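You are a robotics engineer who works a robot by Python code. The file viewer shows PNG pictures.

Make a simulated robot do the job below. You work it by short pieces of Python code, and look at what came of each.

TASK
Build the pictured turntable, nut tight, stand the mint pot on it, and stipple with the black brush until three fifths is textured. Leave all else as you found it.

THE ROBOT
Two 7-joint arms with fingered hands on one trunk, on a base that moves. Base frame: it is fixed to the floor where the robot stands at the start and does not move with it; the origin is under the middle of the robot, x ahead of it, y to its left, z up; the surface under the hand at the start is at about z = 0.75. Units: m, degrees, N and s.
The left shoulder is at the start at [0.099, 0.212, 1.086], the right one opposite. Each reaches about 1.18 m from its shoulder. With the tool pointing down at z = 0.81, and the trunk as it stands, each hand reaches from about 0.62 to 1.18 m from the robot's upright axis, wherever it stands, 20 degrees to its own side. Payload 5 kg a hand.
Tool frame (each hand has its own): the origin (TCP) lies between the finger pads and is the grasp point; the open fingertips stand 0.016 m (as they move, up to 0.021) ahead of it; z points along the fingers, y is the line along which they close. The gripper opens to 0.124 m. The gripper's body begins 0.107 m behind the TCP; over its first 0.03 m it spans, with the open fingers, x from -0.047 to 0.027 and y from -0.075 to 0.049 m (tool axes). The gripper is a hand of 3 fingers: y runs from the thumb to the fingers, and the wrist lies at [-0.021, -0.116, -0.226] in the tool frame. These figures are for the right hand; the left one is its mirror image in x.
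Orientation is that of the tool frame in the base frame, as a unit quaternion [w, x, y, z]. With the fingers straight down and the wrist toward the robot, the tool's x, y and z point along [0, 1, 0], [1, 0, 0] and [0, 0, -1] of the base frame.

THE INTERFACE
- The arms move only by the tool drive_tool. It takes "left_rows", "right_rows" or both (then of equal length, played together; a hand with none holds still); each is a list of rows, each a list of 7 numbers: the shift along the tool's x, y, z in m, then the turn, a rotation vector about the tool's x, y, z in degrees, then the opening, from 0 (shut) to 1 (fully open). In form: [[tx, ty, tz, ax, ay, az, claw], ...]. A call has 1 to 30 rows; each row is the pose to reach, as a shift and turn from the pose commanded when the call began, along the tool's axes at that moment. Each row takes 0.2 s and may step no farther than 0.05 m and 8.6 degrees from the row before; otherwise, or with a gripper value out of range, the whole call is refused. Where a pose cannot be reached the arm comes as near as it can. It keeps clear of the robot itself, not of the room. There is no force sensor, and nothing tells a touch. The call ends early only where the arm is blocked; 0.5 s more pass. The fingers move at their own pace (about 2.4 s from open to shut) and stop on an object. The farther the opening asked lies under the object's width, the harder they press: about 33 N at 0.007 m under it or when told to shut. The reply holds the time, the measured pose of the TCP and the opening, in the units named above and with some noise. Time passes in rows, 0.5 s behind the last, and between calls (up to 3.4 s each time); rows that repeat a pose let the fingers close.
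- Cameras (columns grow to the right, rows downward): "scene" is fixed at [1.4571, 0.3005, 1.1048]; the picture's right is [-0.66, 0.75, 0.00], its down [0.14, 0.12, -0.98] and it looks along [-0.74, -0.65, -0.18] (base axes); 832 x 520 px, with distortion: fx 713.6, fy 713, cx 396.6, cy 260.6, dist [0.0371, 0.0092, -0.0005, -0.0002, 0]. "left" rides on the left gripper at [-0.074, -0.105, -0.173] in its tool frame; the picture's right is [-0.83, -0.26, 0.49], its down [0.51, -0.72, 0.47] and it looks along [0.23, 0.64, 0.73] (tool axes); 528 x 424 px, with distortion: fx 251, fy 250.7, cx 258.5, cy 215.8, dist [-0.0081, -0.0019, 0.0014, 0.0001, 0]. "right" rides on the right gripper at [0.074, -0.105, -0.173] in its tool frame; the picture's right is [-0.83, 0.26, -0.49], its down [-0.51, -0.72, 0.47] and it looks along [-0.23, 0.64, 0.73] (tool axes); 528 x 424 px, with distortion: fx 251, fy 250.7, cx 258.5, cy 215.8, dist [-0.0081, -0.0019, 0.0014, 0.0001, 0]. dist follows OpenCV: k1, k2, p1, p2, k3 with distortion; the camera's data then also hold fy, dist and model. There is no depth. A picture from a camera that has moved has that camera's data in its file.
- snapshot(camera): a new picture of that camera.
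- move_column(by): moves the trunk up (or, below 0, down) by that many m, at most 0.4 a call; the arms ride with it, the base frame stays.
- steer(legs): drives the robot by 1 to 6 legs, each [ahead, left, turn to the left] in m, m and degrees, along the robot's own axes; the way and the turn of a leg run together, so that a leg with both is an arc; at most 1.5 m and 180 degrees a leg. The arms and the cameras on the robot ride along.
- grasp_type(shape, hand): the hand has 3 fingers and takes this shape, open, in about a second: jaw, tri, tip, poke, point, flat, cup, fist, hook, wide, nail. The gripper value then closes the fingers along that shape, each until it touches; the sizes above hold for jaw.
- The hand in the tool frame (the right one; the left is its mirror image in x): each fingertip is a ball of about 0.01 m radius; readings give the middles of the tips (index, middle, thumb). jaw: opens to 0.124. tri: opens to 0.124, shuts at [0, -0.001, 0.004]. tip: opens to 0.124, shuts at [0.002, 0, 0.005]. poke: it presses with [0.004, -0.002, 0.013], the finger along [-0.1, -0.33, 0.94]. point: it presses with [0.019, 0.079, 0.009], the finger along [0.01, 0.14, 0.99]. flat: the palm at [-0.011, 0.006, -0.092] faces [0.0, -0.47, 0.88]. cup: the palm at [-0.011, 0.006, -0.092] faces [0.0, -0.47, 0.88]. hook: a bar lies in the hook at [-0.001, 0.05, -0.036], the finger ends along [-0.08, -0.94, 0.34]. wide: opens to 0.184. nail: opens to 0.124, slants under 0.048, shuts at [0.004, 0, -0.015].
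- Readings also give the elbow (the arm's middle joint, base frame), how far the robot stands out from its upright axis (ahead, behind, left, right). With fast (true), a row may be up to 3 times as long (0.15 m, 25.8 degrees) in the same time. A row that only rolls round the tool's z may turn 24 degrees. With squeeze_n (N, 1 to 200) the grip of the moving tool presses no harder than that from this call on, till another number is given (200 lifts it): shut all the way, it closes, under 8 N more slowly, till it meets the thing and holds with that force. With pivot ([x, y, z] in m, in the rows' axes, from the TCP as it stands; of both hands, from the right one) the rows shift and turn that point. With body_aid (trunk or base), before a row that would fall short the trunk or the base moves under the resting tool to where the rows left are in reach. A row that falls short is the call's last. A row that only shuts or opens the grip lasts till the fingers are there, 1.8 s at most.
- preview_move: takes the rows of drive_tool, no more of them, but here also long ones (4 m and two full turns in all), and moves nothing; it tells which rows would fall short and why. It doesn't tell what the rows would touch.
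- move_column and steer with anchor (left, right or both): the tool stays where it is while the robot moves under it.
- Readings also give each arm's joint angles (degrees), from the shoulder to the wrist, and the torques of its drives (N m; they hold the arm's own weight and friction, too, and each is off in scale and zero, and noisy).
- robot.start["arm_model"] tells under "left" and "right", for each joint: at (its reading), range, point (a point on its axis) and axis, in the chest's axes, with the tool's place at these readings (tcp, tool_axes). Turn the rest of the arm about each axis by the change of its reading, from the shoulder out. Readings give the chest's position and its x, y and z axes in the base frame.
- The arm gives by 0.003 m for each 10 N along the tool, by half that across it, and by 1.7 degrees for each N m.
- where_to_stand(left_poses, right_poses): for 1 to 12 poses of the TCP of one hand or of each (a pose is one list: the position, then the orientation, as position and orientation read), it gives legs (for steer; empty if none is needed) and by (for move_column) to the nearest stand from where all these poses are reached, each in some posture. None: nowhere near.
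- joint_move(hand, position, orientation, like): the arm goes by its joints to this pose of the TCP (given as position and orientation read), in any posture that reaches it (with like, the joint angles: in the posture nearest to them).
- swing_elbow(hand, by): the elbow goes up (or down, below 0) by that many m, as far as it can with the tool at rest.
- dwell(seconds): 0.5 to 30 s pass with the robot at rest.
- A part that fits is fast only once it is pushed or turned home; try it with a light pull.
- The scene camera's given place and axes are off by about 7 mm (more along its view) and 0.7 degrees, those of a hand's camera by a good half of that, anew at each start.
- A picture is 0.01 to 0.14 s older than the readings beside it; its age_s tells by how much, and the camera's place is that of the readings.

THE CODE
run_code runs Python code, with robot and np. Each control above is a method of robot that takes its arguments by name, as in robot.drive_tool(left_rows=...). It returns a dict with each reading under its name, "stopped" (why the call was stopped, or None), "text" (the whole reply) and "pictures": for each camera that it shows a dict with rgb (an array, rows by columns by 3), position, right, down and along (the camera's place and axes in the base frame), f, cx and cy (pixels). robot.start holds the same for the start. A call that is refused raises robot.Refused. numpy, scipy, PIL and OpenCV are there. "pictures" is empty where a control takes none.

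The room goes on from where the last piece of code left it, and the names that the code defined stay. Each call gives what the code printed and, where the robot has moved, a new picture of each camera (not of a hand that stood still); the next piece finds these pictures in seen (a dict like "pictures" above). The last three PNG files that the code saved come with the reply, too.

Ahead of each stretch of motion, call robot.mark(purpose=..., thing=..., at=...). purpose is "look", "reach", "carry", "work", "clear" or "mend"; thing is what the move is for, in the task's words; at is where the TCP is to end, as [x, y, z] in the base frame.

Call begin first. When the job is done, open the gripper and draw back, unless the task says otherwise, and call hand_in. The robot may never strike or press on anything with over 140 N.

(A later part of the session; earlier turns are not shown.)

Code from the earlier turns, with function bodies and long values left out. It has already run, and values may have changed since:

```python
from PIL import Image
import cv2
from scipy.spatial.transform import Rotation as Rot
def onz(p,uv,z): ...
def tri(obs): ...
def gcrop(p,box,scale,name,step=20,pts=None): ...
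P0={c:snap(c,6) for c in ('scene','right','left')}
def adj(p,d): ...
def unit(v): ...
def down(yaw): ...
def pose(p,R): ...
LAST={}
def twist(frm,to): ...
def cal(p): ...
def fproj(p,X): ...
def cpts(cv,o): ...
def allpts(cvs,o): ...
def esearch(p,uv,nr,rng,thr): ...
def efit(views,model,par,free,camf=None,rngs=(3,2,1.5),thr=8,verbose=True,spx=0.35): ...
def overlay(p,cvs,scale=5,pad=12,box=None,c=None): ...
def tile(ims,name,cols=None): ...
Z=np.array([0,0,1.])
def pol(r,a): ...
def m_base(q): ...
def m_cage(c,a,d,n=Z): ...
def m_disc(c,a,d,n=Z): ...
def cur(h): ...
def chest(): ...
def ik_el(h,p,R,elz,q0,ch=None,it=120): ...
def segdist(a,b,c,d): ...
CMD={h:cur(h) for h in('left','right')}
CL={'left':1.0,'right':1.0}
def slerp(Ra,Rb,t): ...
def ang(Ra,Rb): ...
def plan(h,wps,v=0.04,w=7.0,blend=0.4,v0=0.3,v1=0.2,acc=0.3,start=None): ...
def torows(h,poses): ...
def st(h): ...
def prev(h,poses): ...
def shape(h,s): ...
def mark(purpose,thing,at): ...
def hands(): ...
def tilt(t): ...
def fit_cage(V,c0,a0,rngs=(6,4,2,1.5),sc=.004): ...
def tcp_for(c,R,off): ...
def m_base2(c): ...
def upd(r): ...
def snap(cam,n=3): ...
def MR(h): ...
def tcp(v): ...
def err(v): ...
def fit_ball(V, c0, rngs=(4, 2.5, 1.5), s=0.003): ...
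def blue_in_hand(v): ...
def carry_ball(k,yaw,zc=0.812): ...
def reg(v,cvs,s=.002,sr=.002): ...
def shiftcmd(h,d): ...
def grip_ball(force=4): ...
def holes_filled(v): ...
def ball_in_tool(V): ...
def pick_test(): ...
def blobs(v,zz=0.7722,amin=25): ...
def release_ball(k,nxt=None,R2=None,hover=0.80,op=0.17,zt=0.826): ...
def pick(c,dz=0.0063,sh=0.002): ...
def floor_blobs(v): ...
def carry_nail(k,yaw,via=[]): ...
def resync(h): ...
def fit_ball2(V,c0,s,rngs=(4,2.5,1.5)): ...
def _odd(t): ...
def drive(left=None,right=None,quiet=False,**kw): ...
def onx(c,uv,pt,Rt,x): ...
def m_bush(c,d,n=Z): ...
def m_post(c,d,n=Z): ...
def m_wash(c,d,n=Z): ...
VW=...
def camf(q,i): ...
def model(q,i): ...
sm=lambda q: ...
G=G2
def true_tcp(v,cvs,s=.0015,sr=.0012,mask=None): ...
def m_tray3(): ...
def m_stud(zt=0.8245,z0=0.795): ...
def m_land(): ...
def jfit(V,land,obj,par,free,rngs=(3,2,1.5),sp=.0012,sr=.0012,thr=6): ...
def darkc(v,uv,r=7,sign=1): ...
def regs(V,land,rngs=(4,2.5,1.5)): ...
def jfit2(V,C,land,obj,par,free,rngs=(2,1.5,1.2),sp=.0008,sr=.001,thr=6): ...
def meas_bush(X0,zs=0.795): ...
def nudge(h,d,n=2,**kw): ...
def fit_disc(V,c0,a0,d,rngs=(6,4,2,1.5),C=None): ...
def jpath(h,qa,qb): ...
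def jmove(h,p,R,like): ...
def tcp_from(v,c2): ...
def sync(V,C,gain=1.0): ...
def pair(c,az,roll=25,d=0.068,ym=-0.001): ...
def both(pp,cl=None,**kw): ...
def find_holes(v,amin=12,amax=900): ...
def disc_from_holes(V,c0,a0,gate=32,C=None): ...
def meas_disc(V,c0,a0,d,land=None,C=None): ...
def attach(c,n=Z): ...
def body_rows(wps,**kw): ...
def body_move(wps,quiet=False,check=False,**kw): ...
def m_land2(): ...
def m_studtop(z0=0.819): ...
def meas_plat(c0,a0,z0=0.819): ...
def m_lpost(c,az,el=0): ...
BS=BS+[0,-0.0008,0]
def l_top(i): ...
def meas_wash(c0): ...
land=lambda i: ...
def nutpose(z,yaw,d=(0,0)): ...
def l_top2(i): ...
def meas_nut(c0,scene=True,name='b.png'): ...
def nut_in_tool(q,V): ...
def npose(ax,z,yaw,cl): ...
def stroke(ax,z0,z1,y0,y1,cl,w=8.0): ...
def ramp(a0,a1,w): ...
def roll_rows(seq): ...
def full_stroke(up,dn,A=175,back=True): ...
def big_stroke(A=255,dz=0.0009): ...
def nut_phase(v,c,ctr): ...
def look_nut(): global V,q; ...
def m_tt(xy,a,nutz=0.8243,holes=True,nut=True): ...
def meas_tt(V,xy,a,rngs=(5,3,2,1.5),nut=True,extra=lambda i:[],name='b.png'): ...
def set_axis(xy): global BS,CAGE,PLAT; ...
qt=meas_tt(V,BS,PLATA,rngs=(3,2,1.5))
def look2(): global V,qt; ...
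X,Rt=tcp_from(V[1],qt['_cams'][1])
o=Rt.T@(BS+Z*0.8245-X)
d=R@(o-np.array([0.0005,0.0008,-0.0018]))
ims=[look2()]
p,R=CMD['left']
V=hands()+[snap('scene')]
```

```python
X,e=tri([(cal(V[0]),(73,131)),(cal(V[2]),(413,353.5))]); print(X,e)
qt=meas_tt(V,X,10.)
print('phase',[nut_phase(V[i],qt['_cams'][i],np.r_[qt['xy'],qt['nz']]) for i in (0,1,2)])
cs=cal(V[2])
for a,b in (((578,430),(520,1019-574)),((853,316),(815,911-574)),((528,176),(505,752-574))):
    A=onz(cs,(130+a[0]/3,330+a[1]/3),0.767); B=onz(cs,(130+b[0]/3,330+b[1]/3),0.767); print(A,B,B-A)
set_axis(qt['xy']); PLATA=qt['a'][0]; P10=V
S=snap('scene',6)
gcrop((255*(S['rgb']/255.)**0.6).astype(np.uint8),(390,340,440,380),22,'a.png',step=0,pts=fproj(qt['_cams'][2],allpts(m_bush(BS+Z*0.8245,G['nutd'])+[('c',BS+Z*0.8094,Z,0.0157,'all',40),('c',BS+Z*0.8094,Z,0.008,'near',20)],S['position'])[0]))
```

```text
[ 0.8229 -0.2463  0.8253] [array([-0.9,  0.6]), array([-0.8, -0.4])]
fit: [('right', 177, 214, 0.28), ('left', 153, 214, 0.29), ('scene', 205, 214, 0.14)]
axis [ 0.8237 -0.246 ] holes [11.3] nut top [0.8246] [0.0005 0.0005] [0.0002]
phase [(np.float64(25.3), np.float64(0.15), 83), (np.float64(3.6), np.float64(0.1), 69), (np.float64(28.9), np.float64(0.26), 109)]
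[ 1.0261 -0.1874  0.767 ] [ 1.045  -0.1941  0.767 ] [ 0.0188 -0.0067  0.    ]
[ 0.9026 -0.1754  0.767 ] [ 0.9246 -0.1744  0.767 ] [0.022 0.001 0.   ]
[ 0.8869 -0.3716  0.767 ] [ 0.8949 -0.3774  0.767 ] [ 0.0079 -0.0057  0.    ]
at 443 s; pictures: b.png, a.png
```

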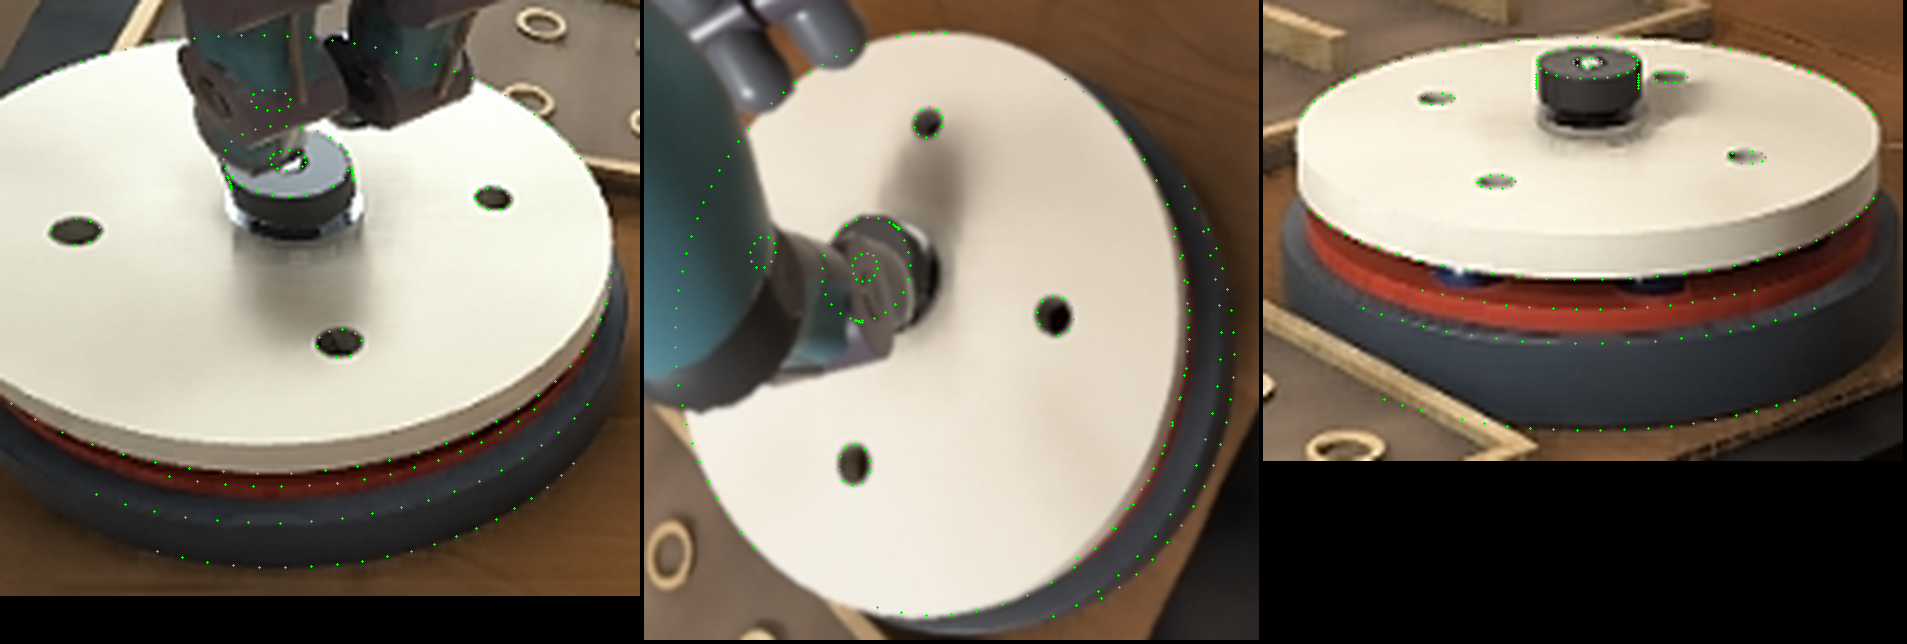

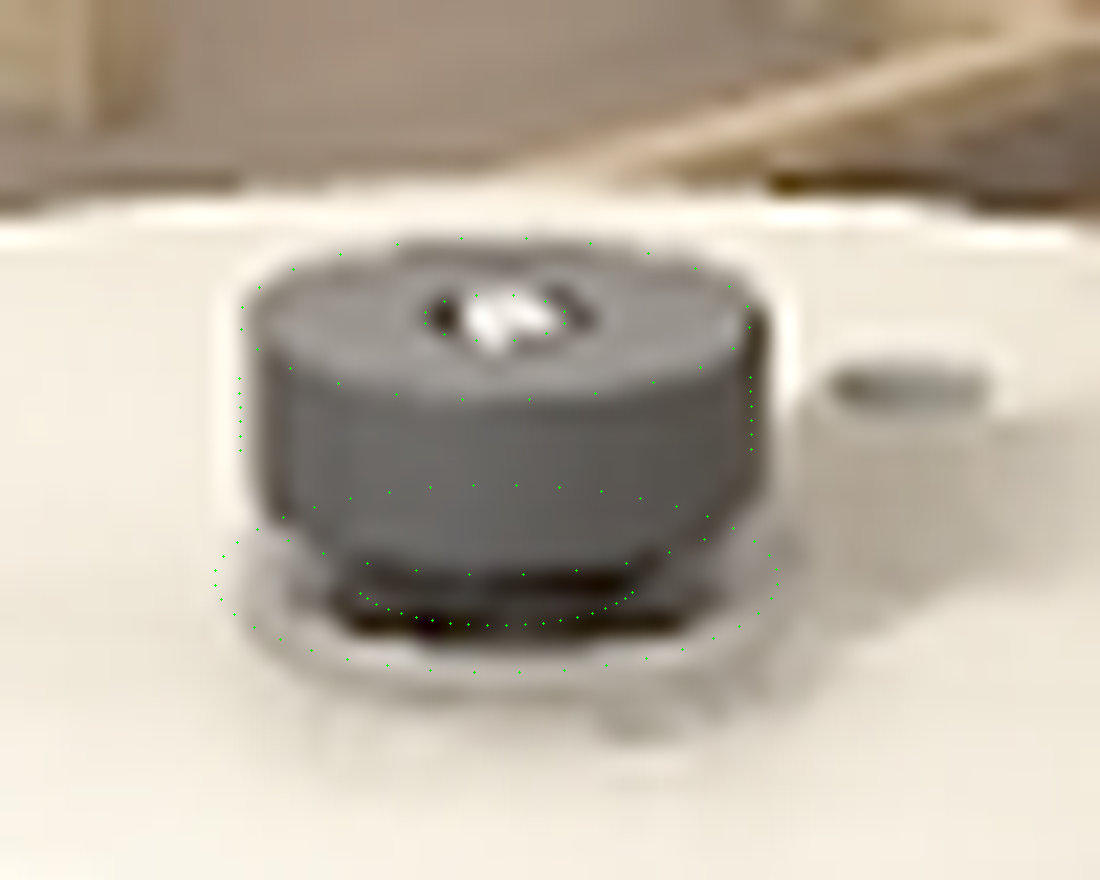

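```python
opost=np.array([0.0003,0.002,0.0])
def hole(k): return BS+pol(0.05,PLATA+90*k)+Z*0.8056
p,R=CMD['left']; A_=G['posts'][0]; Ra=down(-51.5); pa=A_-Ra@opost; pa[2]=0.802
P_=plan('left',[(np.array([0.95,-0.29,0.895]),down(-92),0.3),(pa+Z*0.075,Ra,0.25),(pa+Z*0.042,Ra,0.25)],v=0.04)
prev('left',P_)
mark('reach','post',pa)
drive(left=P_,squeeze_n=20)
vl=snap('left'); S=snap('scene')
land3=lambda ks:sum([m_post(G['posts'][k],G['postd']) for k in ks],[])
q=regs([vl],lambda i:land3([0,1,2])+m_tray3()[3:],rngs=(3,2,1.2)); sync([vl],q['_cams'])
P11={'left':vl,'scene':S}; C11=q['_cams'][0]
tile([overlay(vl,land3([0,1,2]),6,pad=45,c=q['_cams'][0]),overlay(S,land3([0,1,2]),5,pad=45)],'b.png')
print(LAST['left_fingertips'])
```

```text
every row is in reach
left fingertips at the last pose, as now bent (base frame): [[1.119, -0.38, 0.838], [1.137, -0.365, 0.838], [1.089, -0.321, 0.839]]
t=447.0 left at [ 1.1087 -0.3456  0.8436] err mm [-1.6  0.4 -0.4] deg [ 0.1  0.1 -0.1] w 0.0306 q [ 146.   36. -122.   88.   68.  -63.   86.] el [1.25 0.13 1.2 ]
fit: [('left', 101, 150, 0.22)]
left true-cmd [-0.8 -0.2  0.6] [ 0.1   0.21 -0.09]
[[-0.0115, 0.025, 0.0052], [0.012, 0.0255, 0.0053], [0.0005, -0.0272, 0.0042]]
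at 447 s; pictures: scene, left, b.png
```

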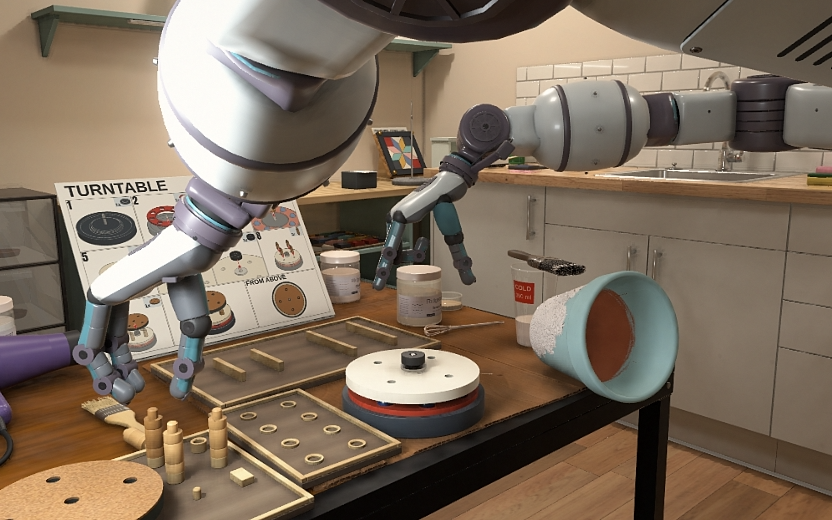

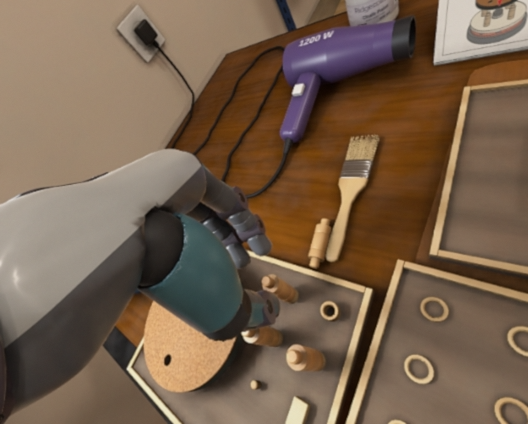

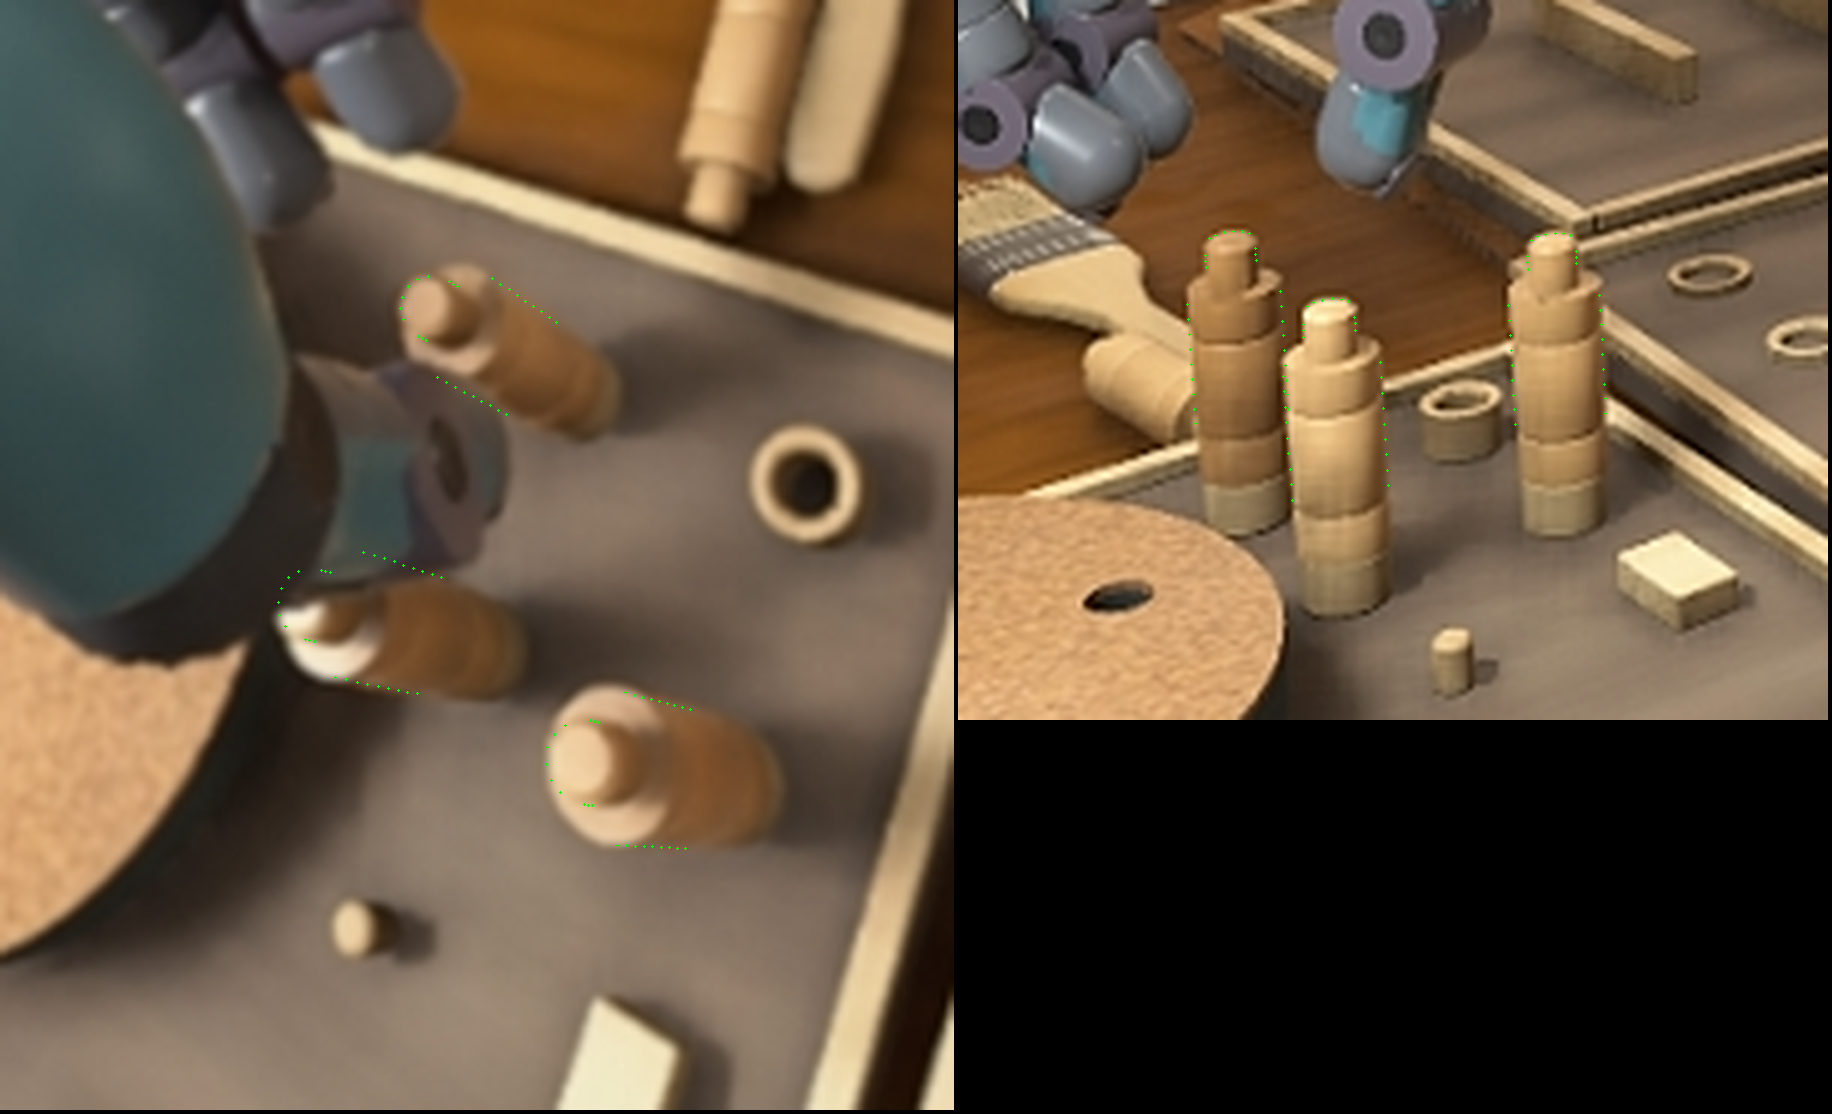

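```python
drive(left=plan('left',[(pa,Ra,0.24)],v=0.014),quiet=True)
drive(left=[(pa,Ra,0.0)],squeeze_n=12); print(LAST['left_fingertips'])
vl=snap('left'); S=snap('scene')
tile([overlay(vl,land3([0]),8,pad=35),overlay(S,land3([0,1,2]),5,pad=35)],'b.png')
```

```text
t=449.9 left at [ 1.1087 -0.3453  0.8002] err mm [-1.6  0.7 -1.8] deg [ 0.1  0.1 -0.1] w 0.0071 q [ 142.   36. -122.   88.   65.  -62.   88.] el [1.25 0.13 1.18]
[[-0.013, 0.0119, 0.0044], [0.0122, 0.0148, 0.0049], [0.0001, -0.015, 0.0044]]
at 450 s; pictures: scene, left, b.png
```

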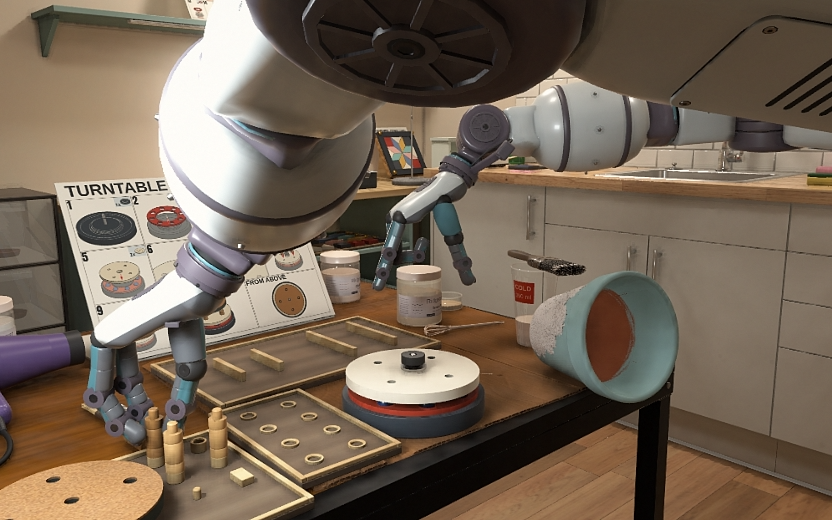

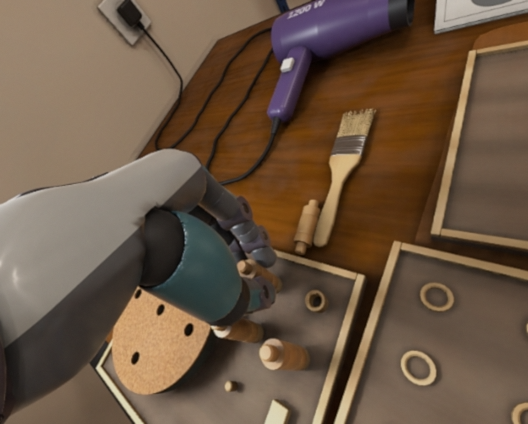

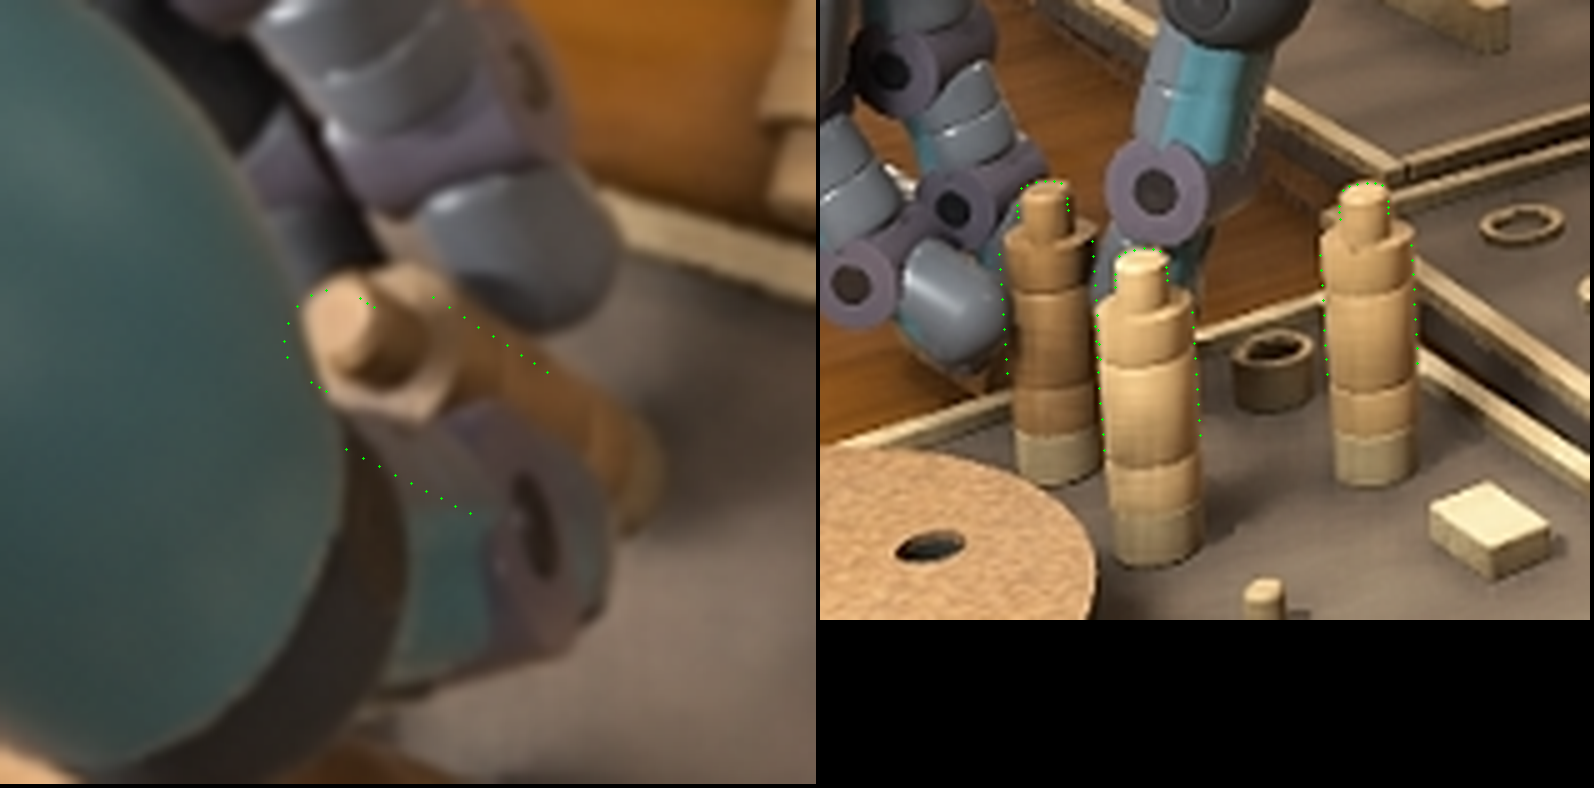

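```python
def m_hpost(b,n=Z):
    b=np.array(b); n=unit(n)
    return [('l',b+n*0.0115,b+n*0.019,0.0089,4),('l',b+n*0.023,b+n*0.038,0.0089,6),('l',b+n*0.043,b+n*0.0505,0.0089,3),('l',b+n*0.002,b+n*0.007,0.0048,3),('l',b+n*0.055,b+n*0.060,0.0048,3),('c',b+n*0.010,n,0.0089,'near',10),('c',b+n*0.0003,n,0.0043,'near',6),('c',b+n*0.062,n,0.0044,'far',8),('c',b+n*0.052,n,0.0089,'far',8)]
DONE=[]
def m_done(xy,a): return sum([m_hpost(np.array([xy[0],xy[1],0.7956])+pol(0.05,a+90*k))[:3]+m_hpost(np.array([xy[0],xy[1],0.7956])+pol(0.05,a+90*k))[4:5] for k in DONE],[])
def meas_post(k,b0,n0=(0,0),V=None,name='b.png'):
    global PLATA
    V=V or hands()+[snap('scene')]
    C=[cal(v) for v in V]; sg=np.array([[.0012]*3+[.0012]*3 if v['cam']!='scene' else [.0003]*6 for v in V])
    q0=efit(V,lambda q,i:m_tt(q['xy'],q['a'][0],0.8246),dict(xy=BS[:2],a=[PLATA],dv=np.zeros((len(V),6))),dict(xy=.001,a=3,dv=sg),camf=lambda q,i:adj(C[i],q['dv'][i]),rngs=(4,2.5,1.5),thr=6,verbose=False)
    C2=q0['_cams']
    q1=efit(V,lambda q,i:m_hpost(q['b'],tilt(q['t'])),dict(b=b0,t=n0),dict(b=.003,t=.05),camf=lambda q,i:C2[i],rngs=(4,3,2),thr=6,verbose=False)
    q=efit(V,lambda q,i:m_tt(q['xy'],q['a'][0],0.8246)+m_hpost(q['b'],tilt(q['t'])),dict(xy=q0['xy'],a=q0['a'],b=q1['b'],t=q1['t'],dv=np.zeros((len(V),6))),dict(xy=.001,a=1,b=.002,t=.04,dv=sg*0.6),camf=lambda q,i:adj(C2[i],q['dv'][i]),rngs=(1.5,1.2),thr=6)
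    h=np.r_[q['xy'],0.8056]+pol(0.05,q['a'][0]+90*k); q['e']=q['b']-h; PLATA=q['a'][0]
    print('axis',q['xy'],'a',q['a'].round(1),'pin tip - hole',(q['e']*1000).round(1),'tilt',np.degrees(q['t']).round(1))
    if name: tile([overlay(v,m_hpost(q['b'],tilt(q['t']))+[('c',h,Z,0.005,'all',14)],620,pad=14,c=c) for v,c in zip(V,q['_cams'])],name)
    q['V']=V
    return q
ob=np.array([0.0005,0.0025,0.0455])
def ppose(b,yaw,cl=0.0): R=down(yaw); return (np.array(b)-R@ob,R,cl)
p,R=CMD['left']; tgt=ppose(hole(2)+Z*0.007,-75)
mark('carry','post',tgt[0]-Z*0.017)
PL=plan('left',[(p+Z*0.02,R,0)],v=0.008,v1=1.0)
PL+=plan('left',[(p+Z*0.095,R,0),ppose(hole(2)+Z*0.05+np.array([0.02,0,0]),-75),tgt],v=0.04,start=PL[-1])
drive(left=PL)
q=meas_post(2,hole(2)+Z*0.007)
```

```text
t=454.0 left at [ 0.7708 -0.2549  0.859 ] err mm [-2.7 -1.4  0.9] deg [-0.1  0.1 -0.1] w 0.0054 q [ 147.   20. -115.  106.   65.  -68.   98.] el [1.13 0.06 1.24]
fit: [('right', 201, 284, 0.21), ('left', 131, 284, 0.22), ('scene', 242, 284, 0.17)]
axis [ 0.824  -0.2458] a [11.5] pin tip - hole [ 0.3 -0.9 10. ] tilt [-1.1 -1.8]
at 454 s; pictures: scene, left, b.png
```

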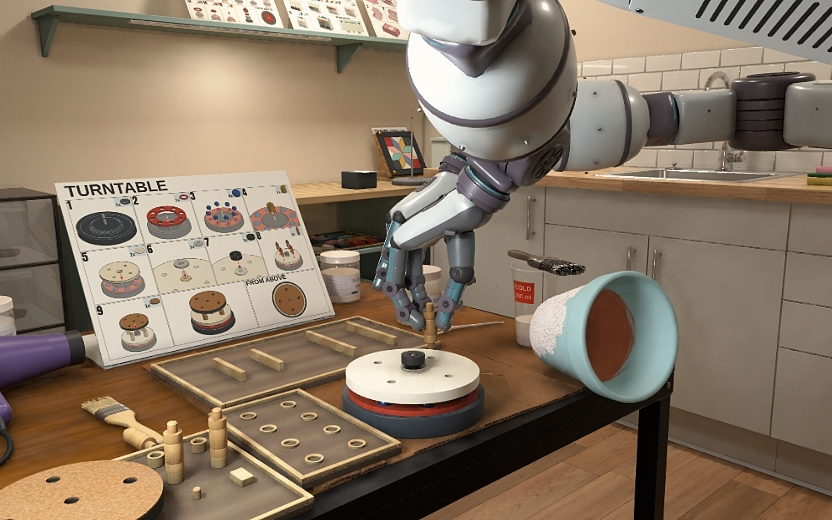

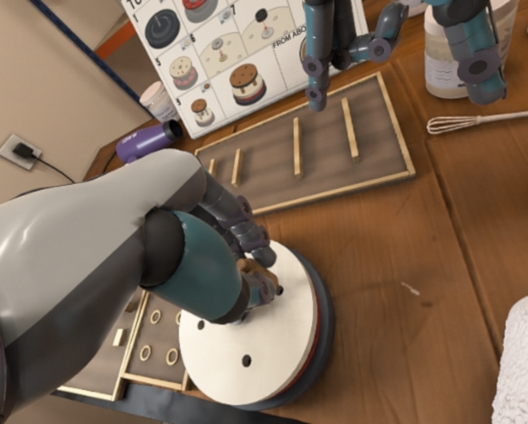

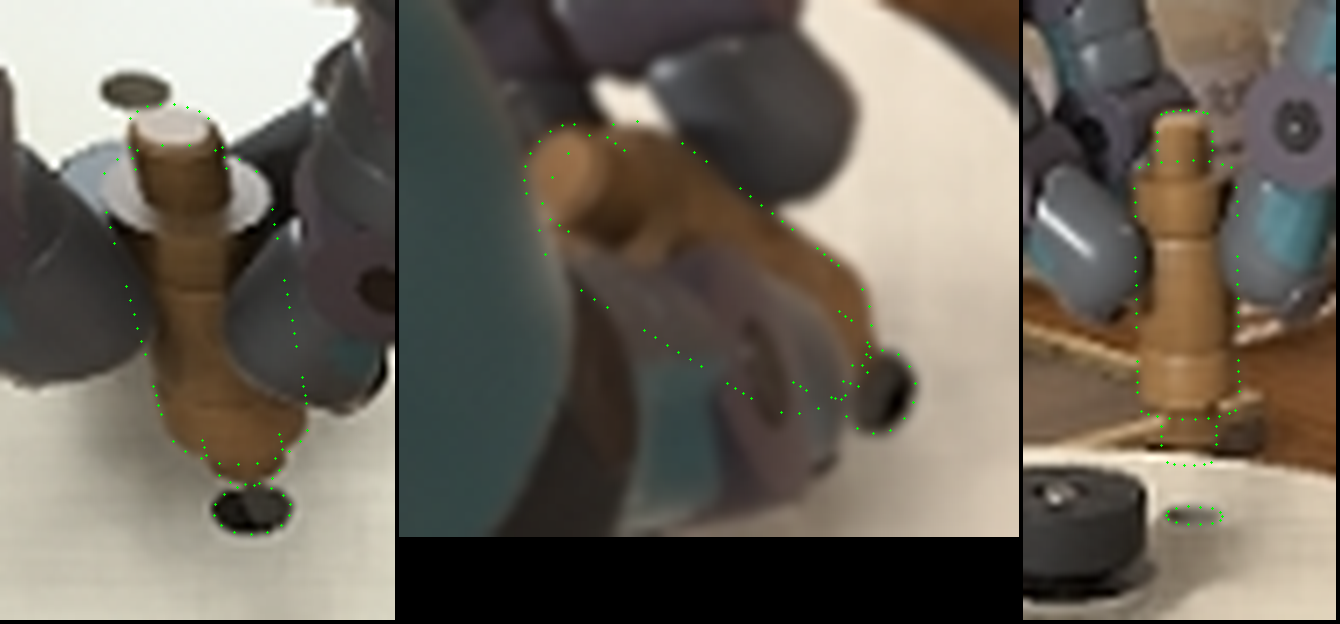

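```python
def correct(q,ztarget,gain=1.0,tg=1.0,n=3,h='left',**kw):
    p,R=CMD[h]; nn=tilt(q['t']); ax=np.cross(nn,Z)*tg; dR=Rot.from_rotvec(ax).as_matrix()
    b=p+R@ob; d=np.r_[-q['e'][:2]*gain,ztarget-q['e'][2]]; R2=dR@R; p2=b+d-R2@ob
    return drive(**{h:[(p+(p2-p)*s,slerp(R,R2,s),CL[h]) for s in np.linspace(0,1,n+1)[1:]]},quiet=True,**kw)
correct(q,0.001,gain=0.8)
q=meas_post(2,hole(2)+Z*0.001)
```

```text
fit: [('right', 205, 284, 0.24), ('left', 125, 284, 0.21), ('scene', 248, 284, 0.17)]
axis [ 0.8239 -0.2458] a [11.4] pin tip - hole [-0.4  0.4 -0.6] tilt [1.5 0.1]
at 455 s; pictures: scene, left, b.png
```

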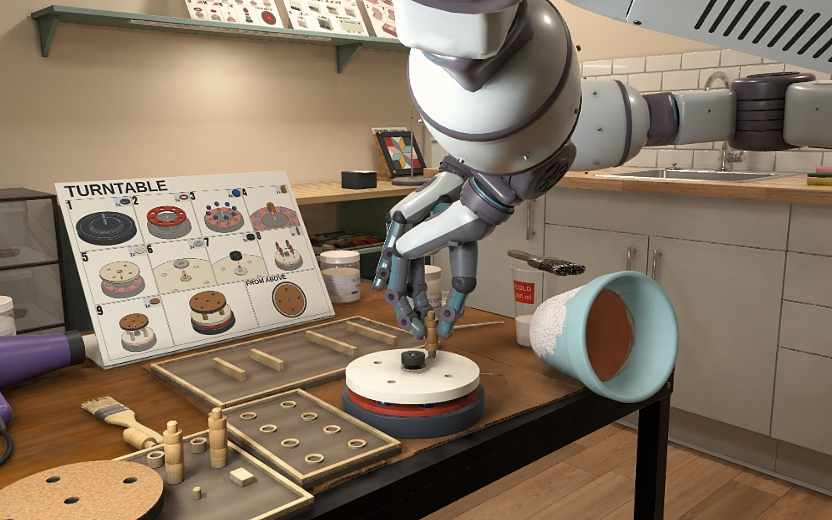

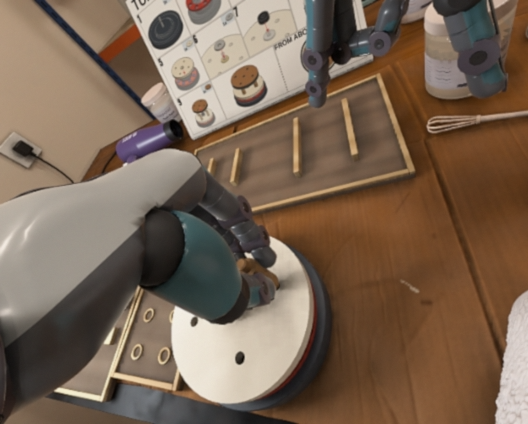

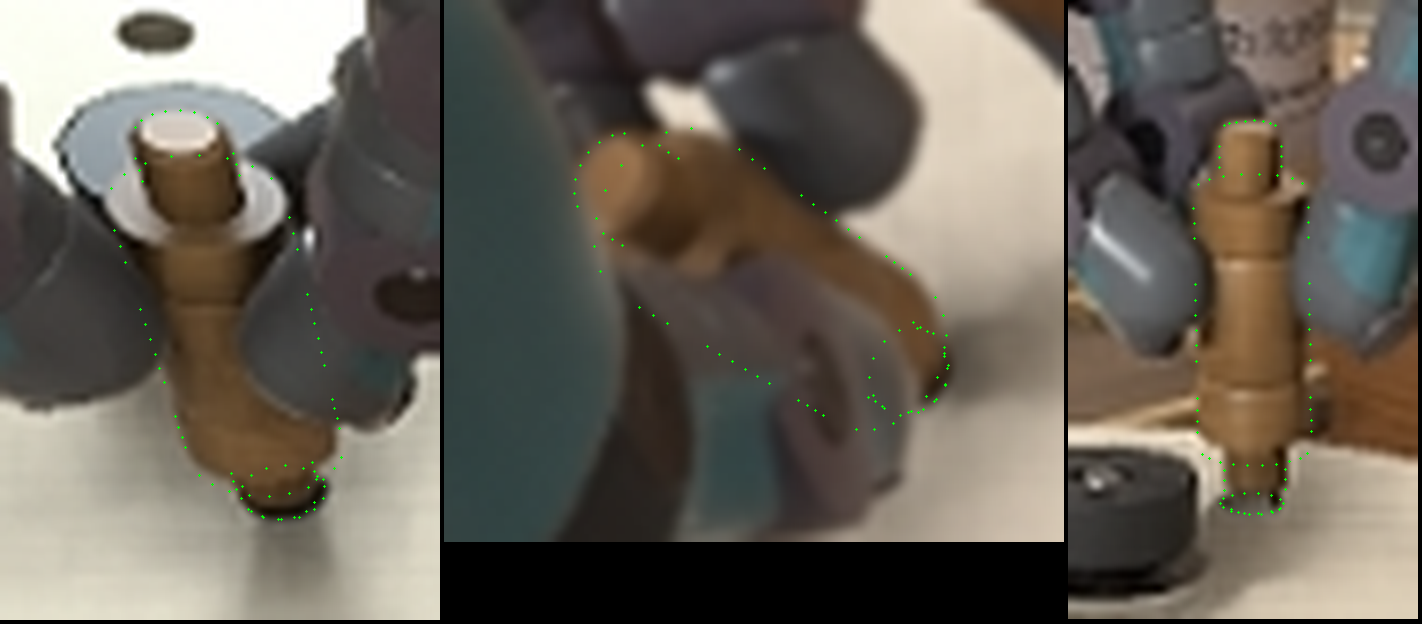

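```python
mark('work','post',CMD['left'][0]-Z*0.013)
t0=np.array(LAST['left_joint torques'])
nudge('left',(0.0002,-0.0002,-0.0135),5,squeeze_n=20); st('left'); print(LAST['left_fingertips'],(np.array(LAST['left_joint torques'])-t0).round(1))
q=meas_post(2,hole(2)-Z*0.009)
X,Rt=tcp_from(q['V'][1],q['_cams'][1]); print('true-cmd',((X-CMD['left'][0])*1000).round(1),'tip in tool',Rt.T@(q['b']-X))
```

```text
t=456.4 left at [ 0.7736 -0.2519  0.8366] err mm [-0.7 -0.4  1.1] deg [-0.3 -0.1 -0. ] w 0.0064 q [ 145.   20. -116.  108.   60.  -67.  102.] el [1.14 0.05 1.23]
[[-0.0116, 0.0099, 0.0041], [0.0127, 0.0149, 0.0054], [-0.0011, -0.0117, 0.0035]] [-4.9 -1.6 -4.2  0.8  0.8 -0.2 -0.1]
fit: [('right', 210, 284, 0.27), ('left', 121, 284, 0.19), ('scene', 236, 284, 0.19)]
axis [ 0.8237 -0.2454] a [12.1] pin tip - hole [  1.6   0.1 -10.6] tilt [-1.6 -1. ]
true-cmd [ 0.1 -1.3  1.8] tip in tool [0.0022 0.002  0.0423]
at 457 s; pictures: scene, left, b.png
```

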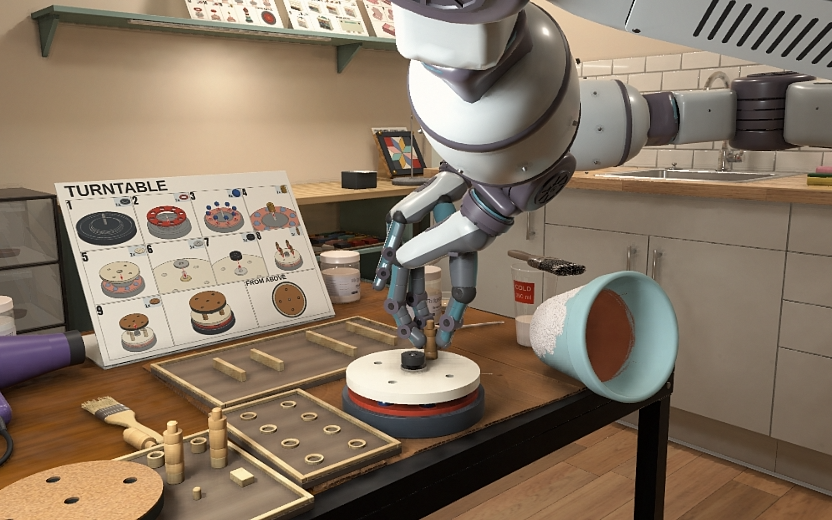

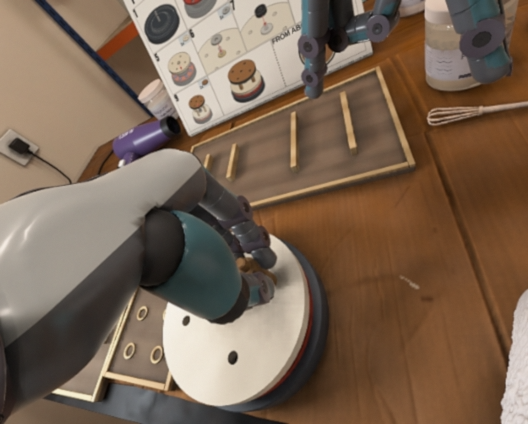

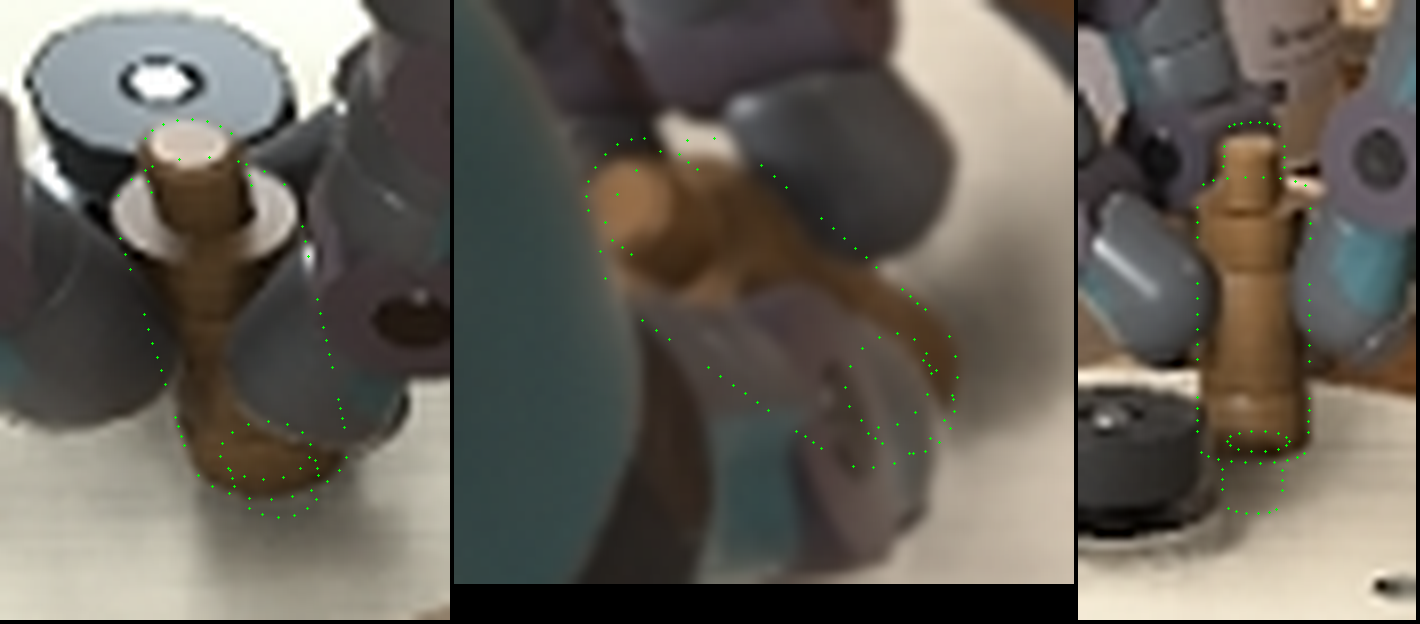

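```python
def crop(v,box,s): x0,y0,x1,y1=box; return cv2.resize(v['rgb'][y0:y1,x0:x1],None,fx=s,fy=s,interpolation=cv2.INTER_LANCZOS4)
bx=(405,310,455,370); ims=[crop(q['V'][2],bx,12)]
nudge('left',(0,0,-0.0045),2,squeeze_n=22); st('left'); print(LAST['left_fingertips'],(np.array(LAST['left_joint torques'])-t0).round(1))
ims.append(crop(snap('scene'),bx,12))
tile(ims,'a.png')
```

```text
t=457.4 left at [ 0.7735 -0.2523  0.8362] err mm [-0.8 -0.8  5.2] deg [-0.6 -0.2 -0. ] w 0.0057 q [ 145.   20. -116.  108.   60.  -67.  102.] el [1.14 0.05 1.22]
[[-0.0123, 0.0103, 0.0039], [0.0127, 0.0149, 0.0054], [-0.0011, -0.0117, 0.0035]] [-8.5 -2.6 -8.5  3.4  1.3 -0.1 -0.1]
at 458 s; pictures: scene, a.png
```

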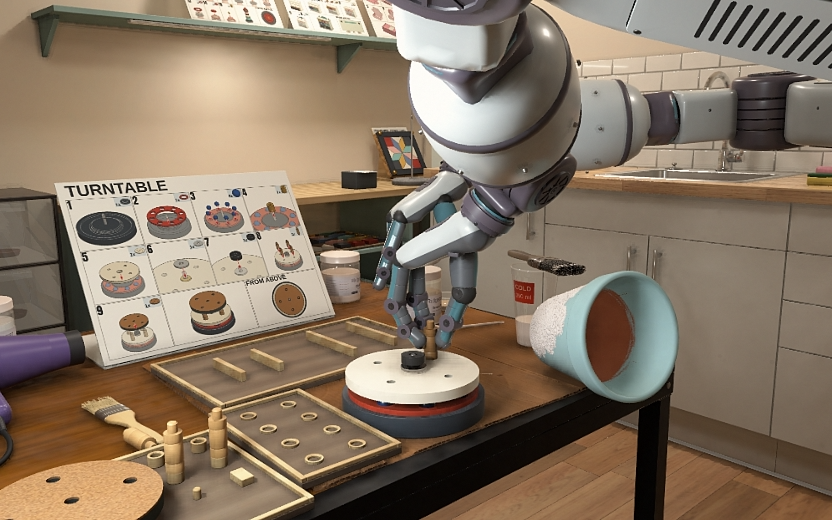

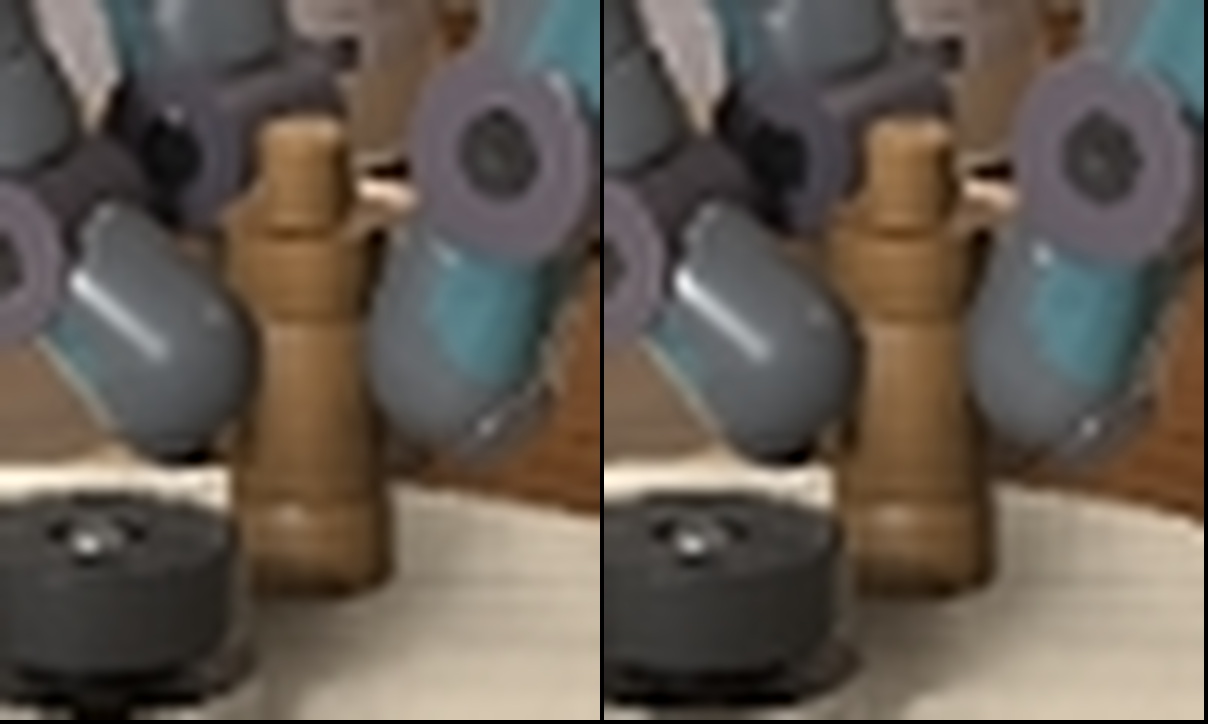

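```python
p,R=CMD['left']
drive(left=[(p+Z*0.003,R,0),(p+Z*0.0055,R,0),(p+Z*0.0055,R,0),(p+Z*0.008,R,0),(p+Z*0.0115,R,0)],squeeze_n=3); print(LAST['left_fingertips'],(np.array(LAST['left_joint torques'])-t0).round(1))
ims.append(crop(snap('scene'),bx,12))
tile(ims,'a.png')
```

```text
t=459.3 left at [ 0.7741 -0.252   0.8412] err mm [-0.2 -0.5 -1.3] deg [-0.2  0.  -0.1] w 0.0052 q [ 145.   20. -116.  108.   60.  -67.  101.] el [1.14 0.06 1.23]
[[-0.0119, 0.0111, 0.0057], [0.0121, 0.014, 0.0037], [0.0001, -0.0148, 0.0043]] [-1.7 -1.2 -0.7 -0.9  0.1 -0.1 -0. ]
at 459 s; pictures: scene, left, a.png
```

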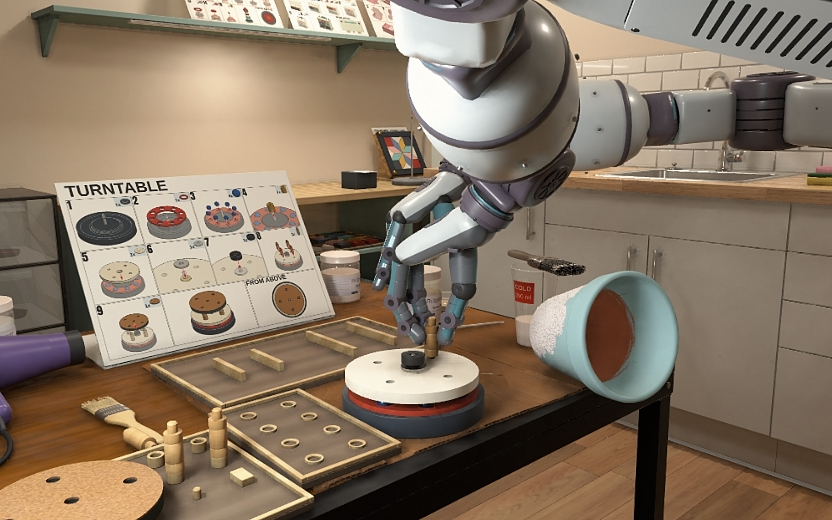

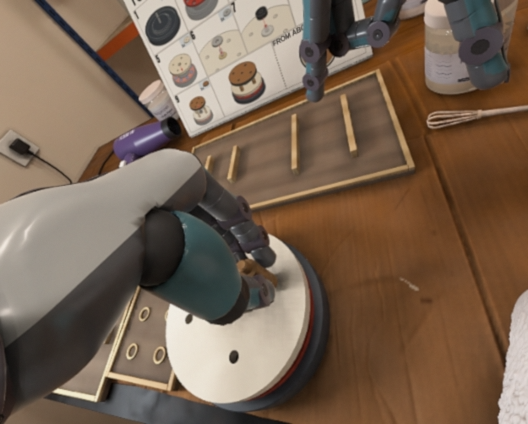

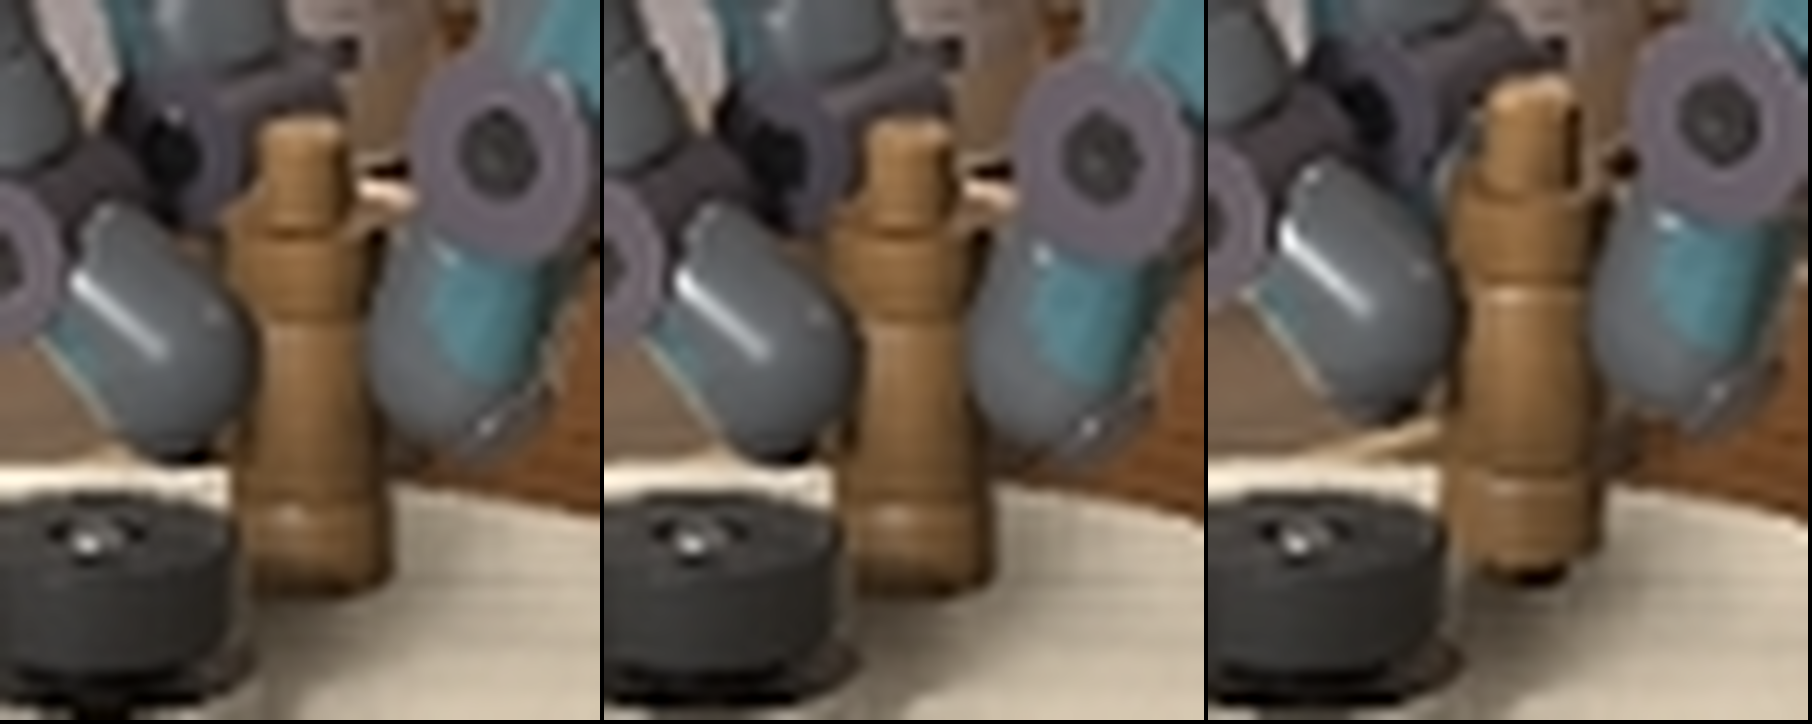

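```python
cS=q['_cams'][2]; h2=np.r_[q['xy'],0.8056]+pol(0.05,q['a'][0]+180)
pts=fproj(cS,allpts([('c',h2,Z,0.0089,'near',16),('c',h2+Z*0.04,Z,0.0089,'all',16),('c',h2+Z*0.05,Z,0.0044,'all',10),('c',h2+Z*0.04,Z,0.0048,'near',6)],cS['position'])[0])
gcrop(q['V'][2],(415,315,447,365),18,'_a.png',step=0,pts=pts); a1=np.array(Image.open('_a.png'))
cR=q['_cams'][0]
pts=fproj(cR,allpts([('c',h2,Z,0.0089,'near',16),('c',h2+Z*0.04,Z,0.0089,'all',16),('c',h2+Z*0.05,Z,0.0044,'all',10),('c',h2+Z*0.04,Z,0.0048,'near',6)],cR['position'])[0]); u,v=pts.mean(0).astype(int)
gcrop(q['V'][0],(u-22,v-26,u+22,v+34),15,'_a.png',step=0,pts=pts); a2=np.array(Image.open('_a.png')); import os; os.remove('_a.png')
tile([a1,a2],'a.png')
S=snap('scene',6); vl=snap('left',6)
tile([crop(S,(195,225,315,300),8),crop(vl,(150,0,300,120),6)],'b.png')
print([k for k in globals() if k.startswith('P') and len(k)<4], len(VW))
```

```text
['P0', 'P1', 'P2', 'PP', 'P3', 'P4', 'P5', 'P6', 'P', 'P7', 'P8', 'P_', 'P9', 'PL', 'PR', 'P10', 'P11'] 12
at 459 s; pictures: a.png, b.png
```

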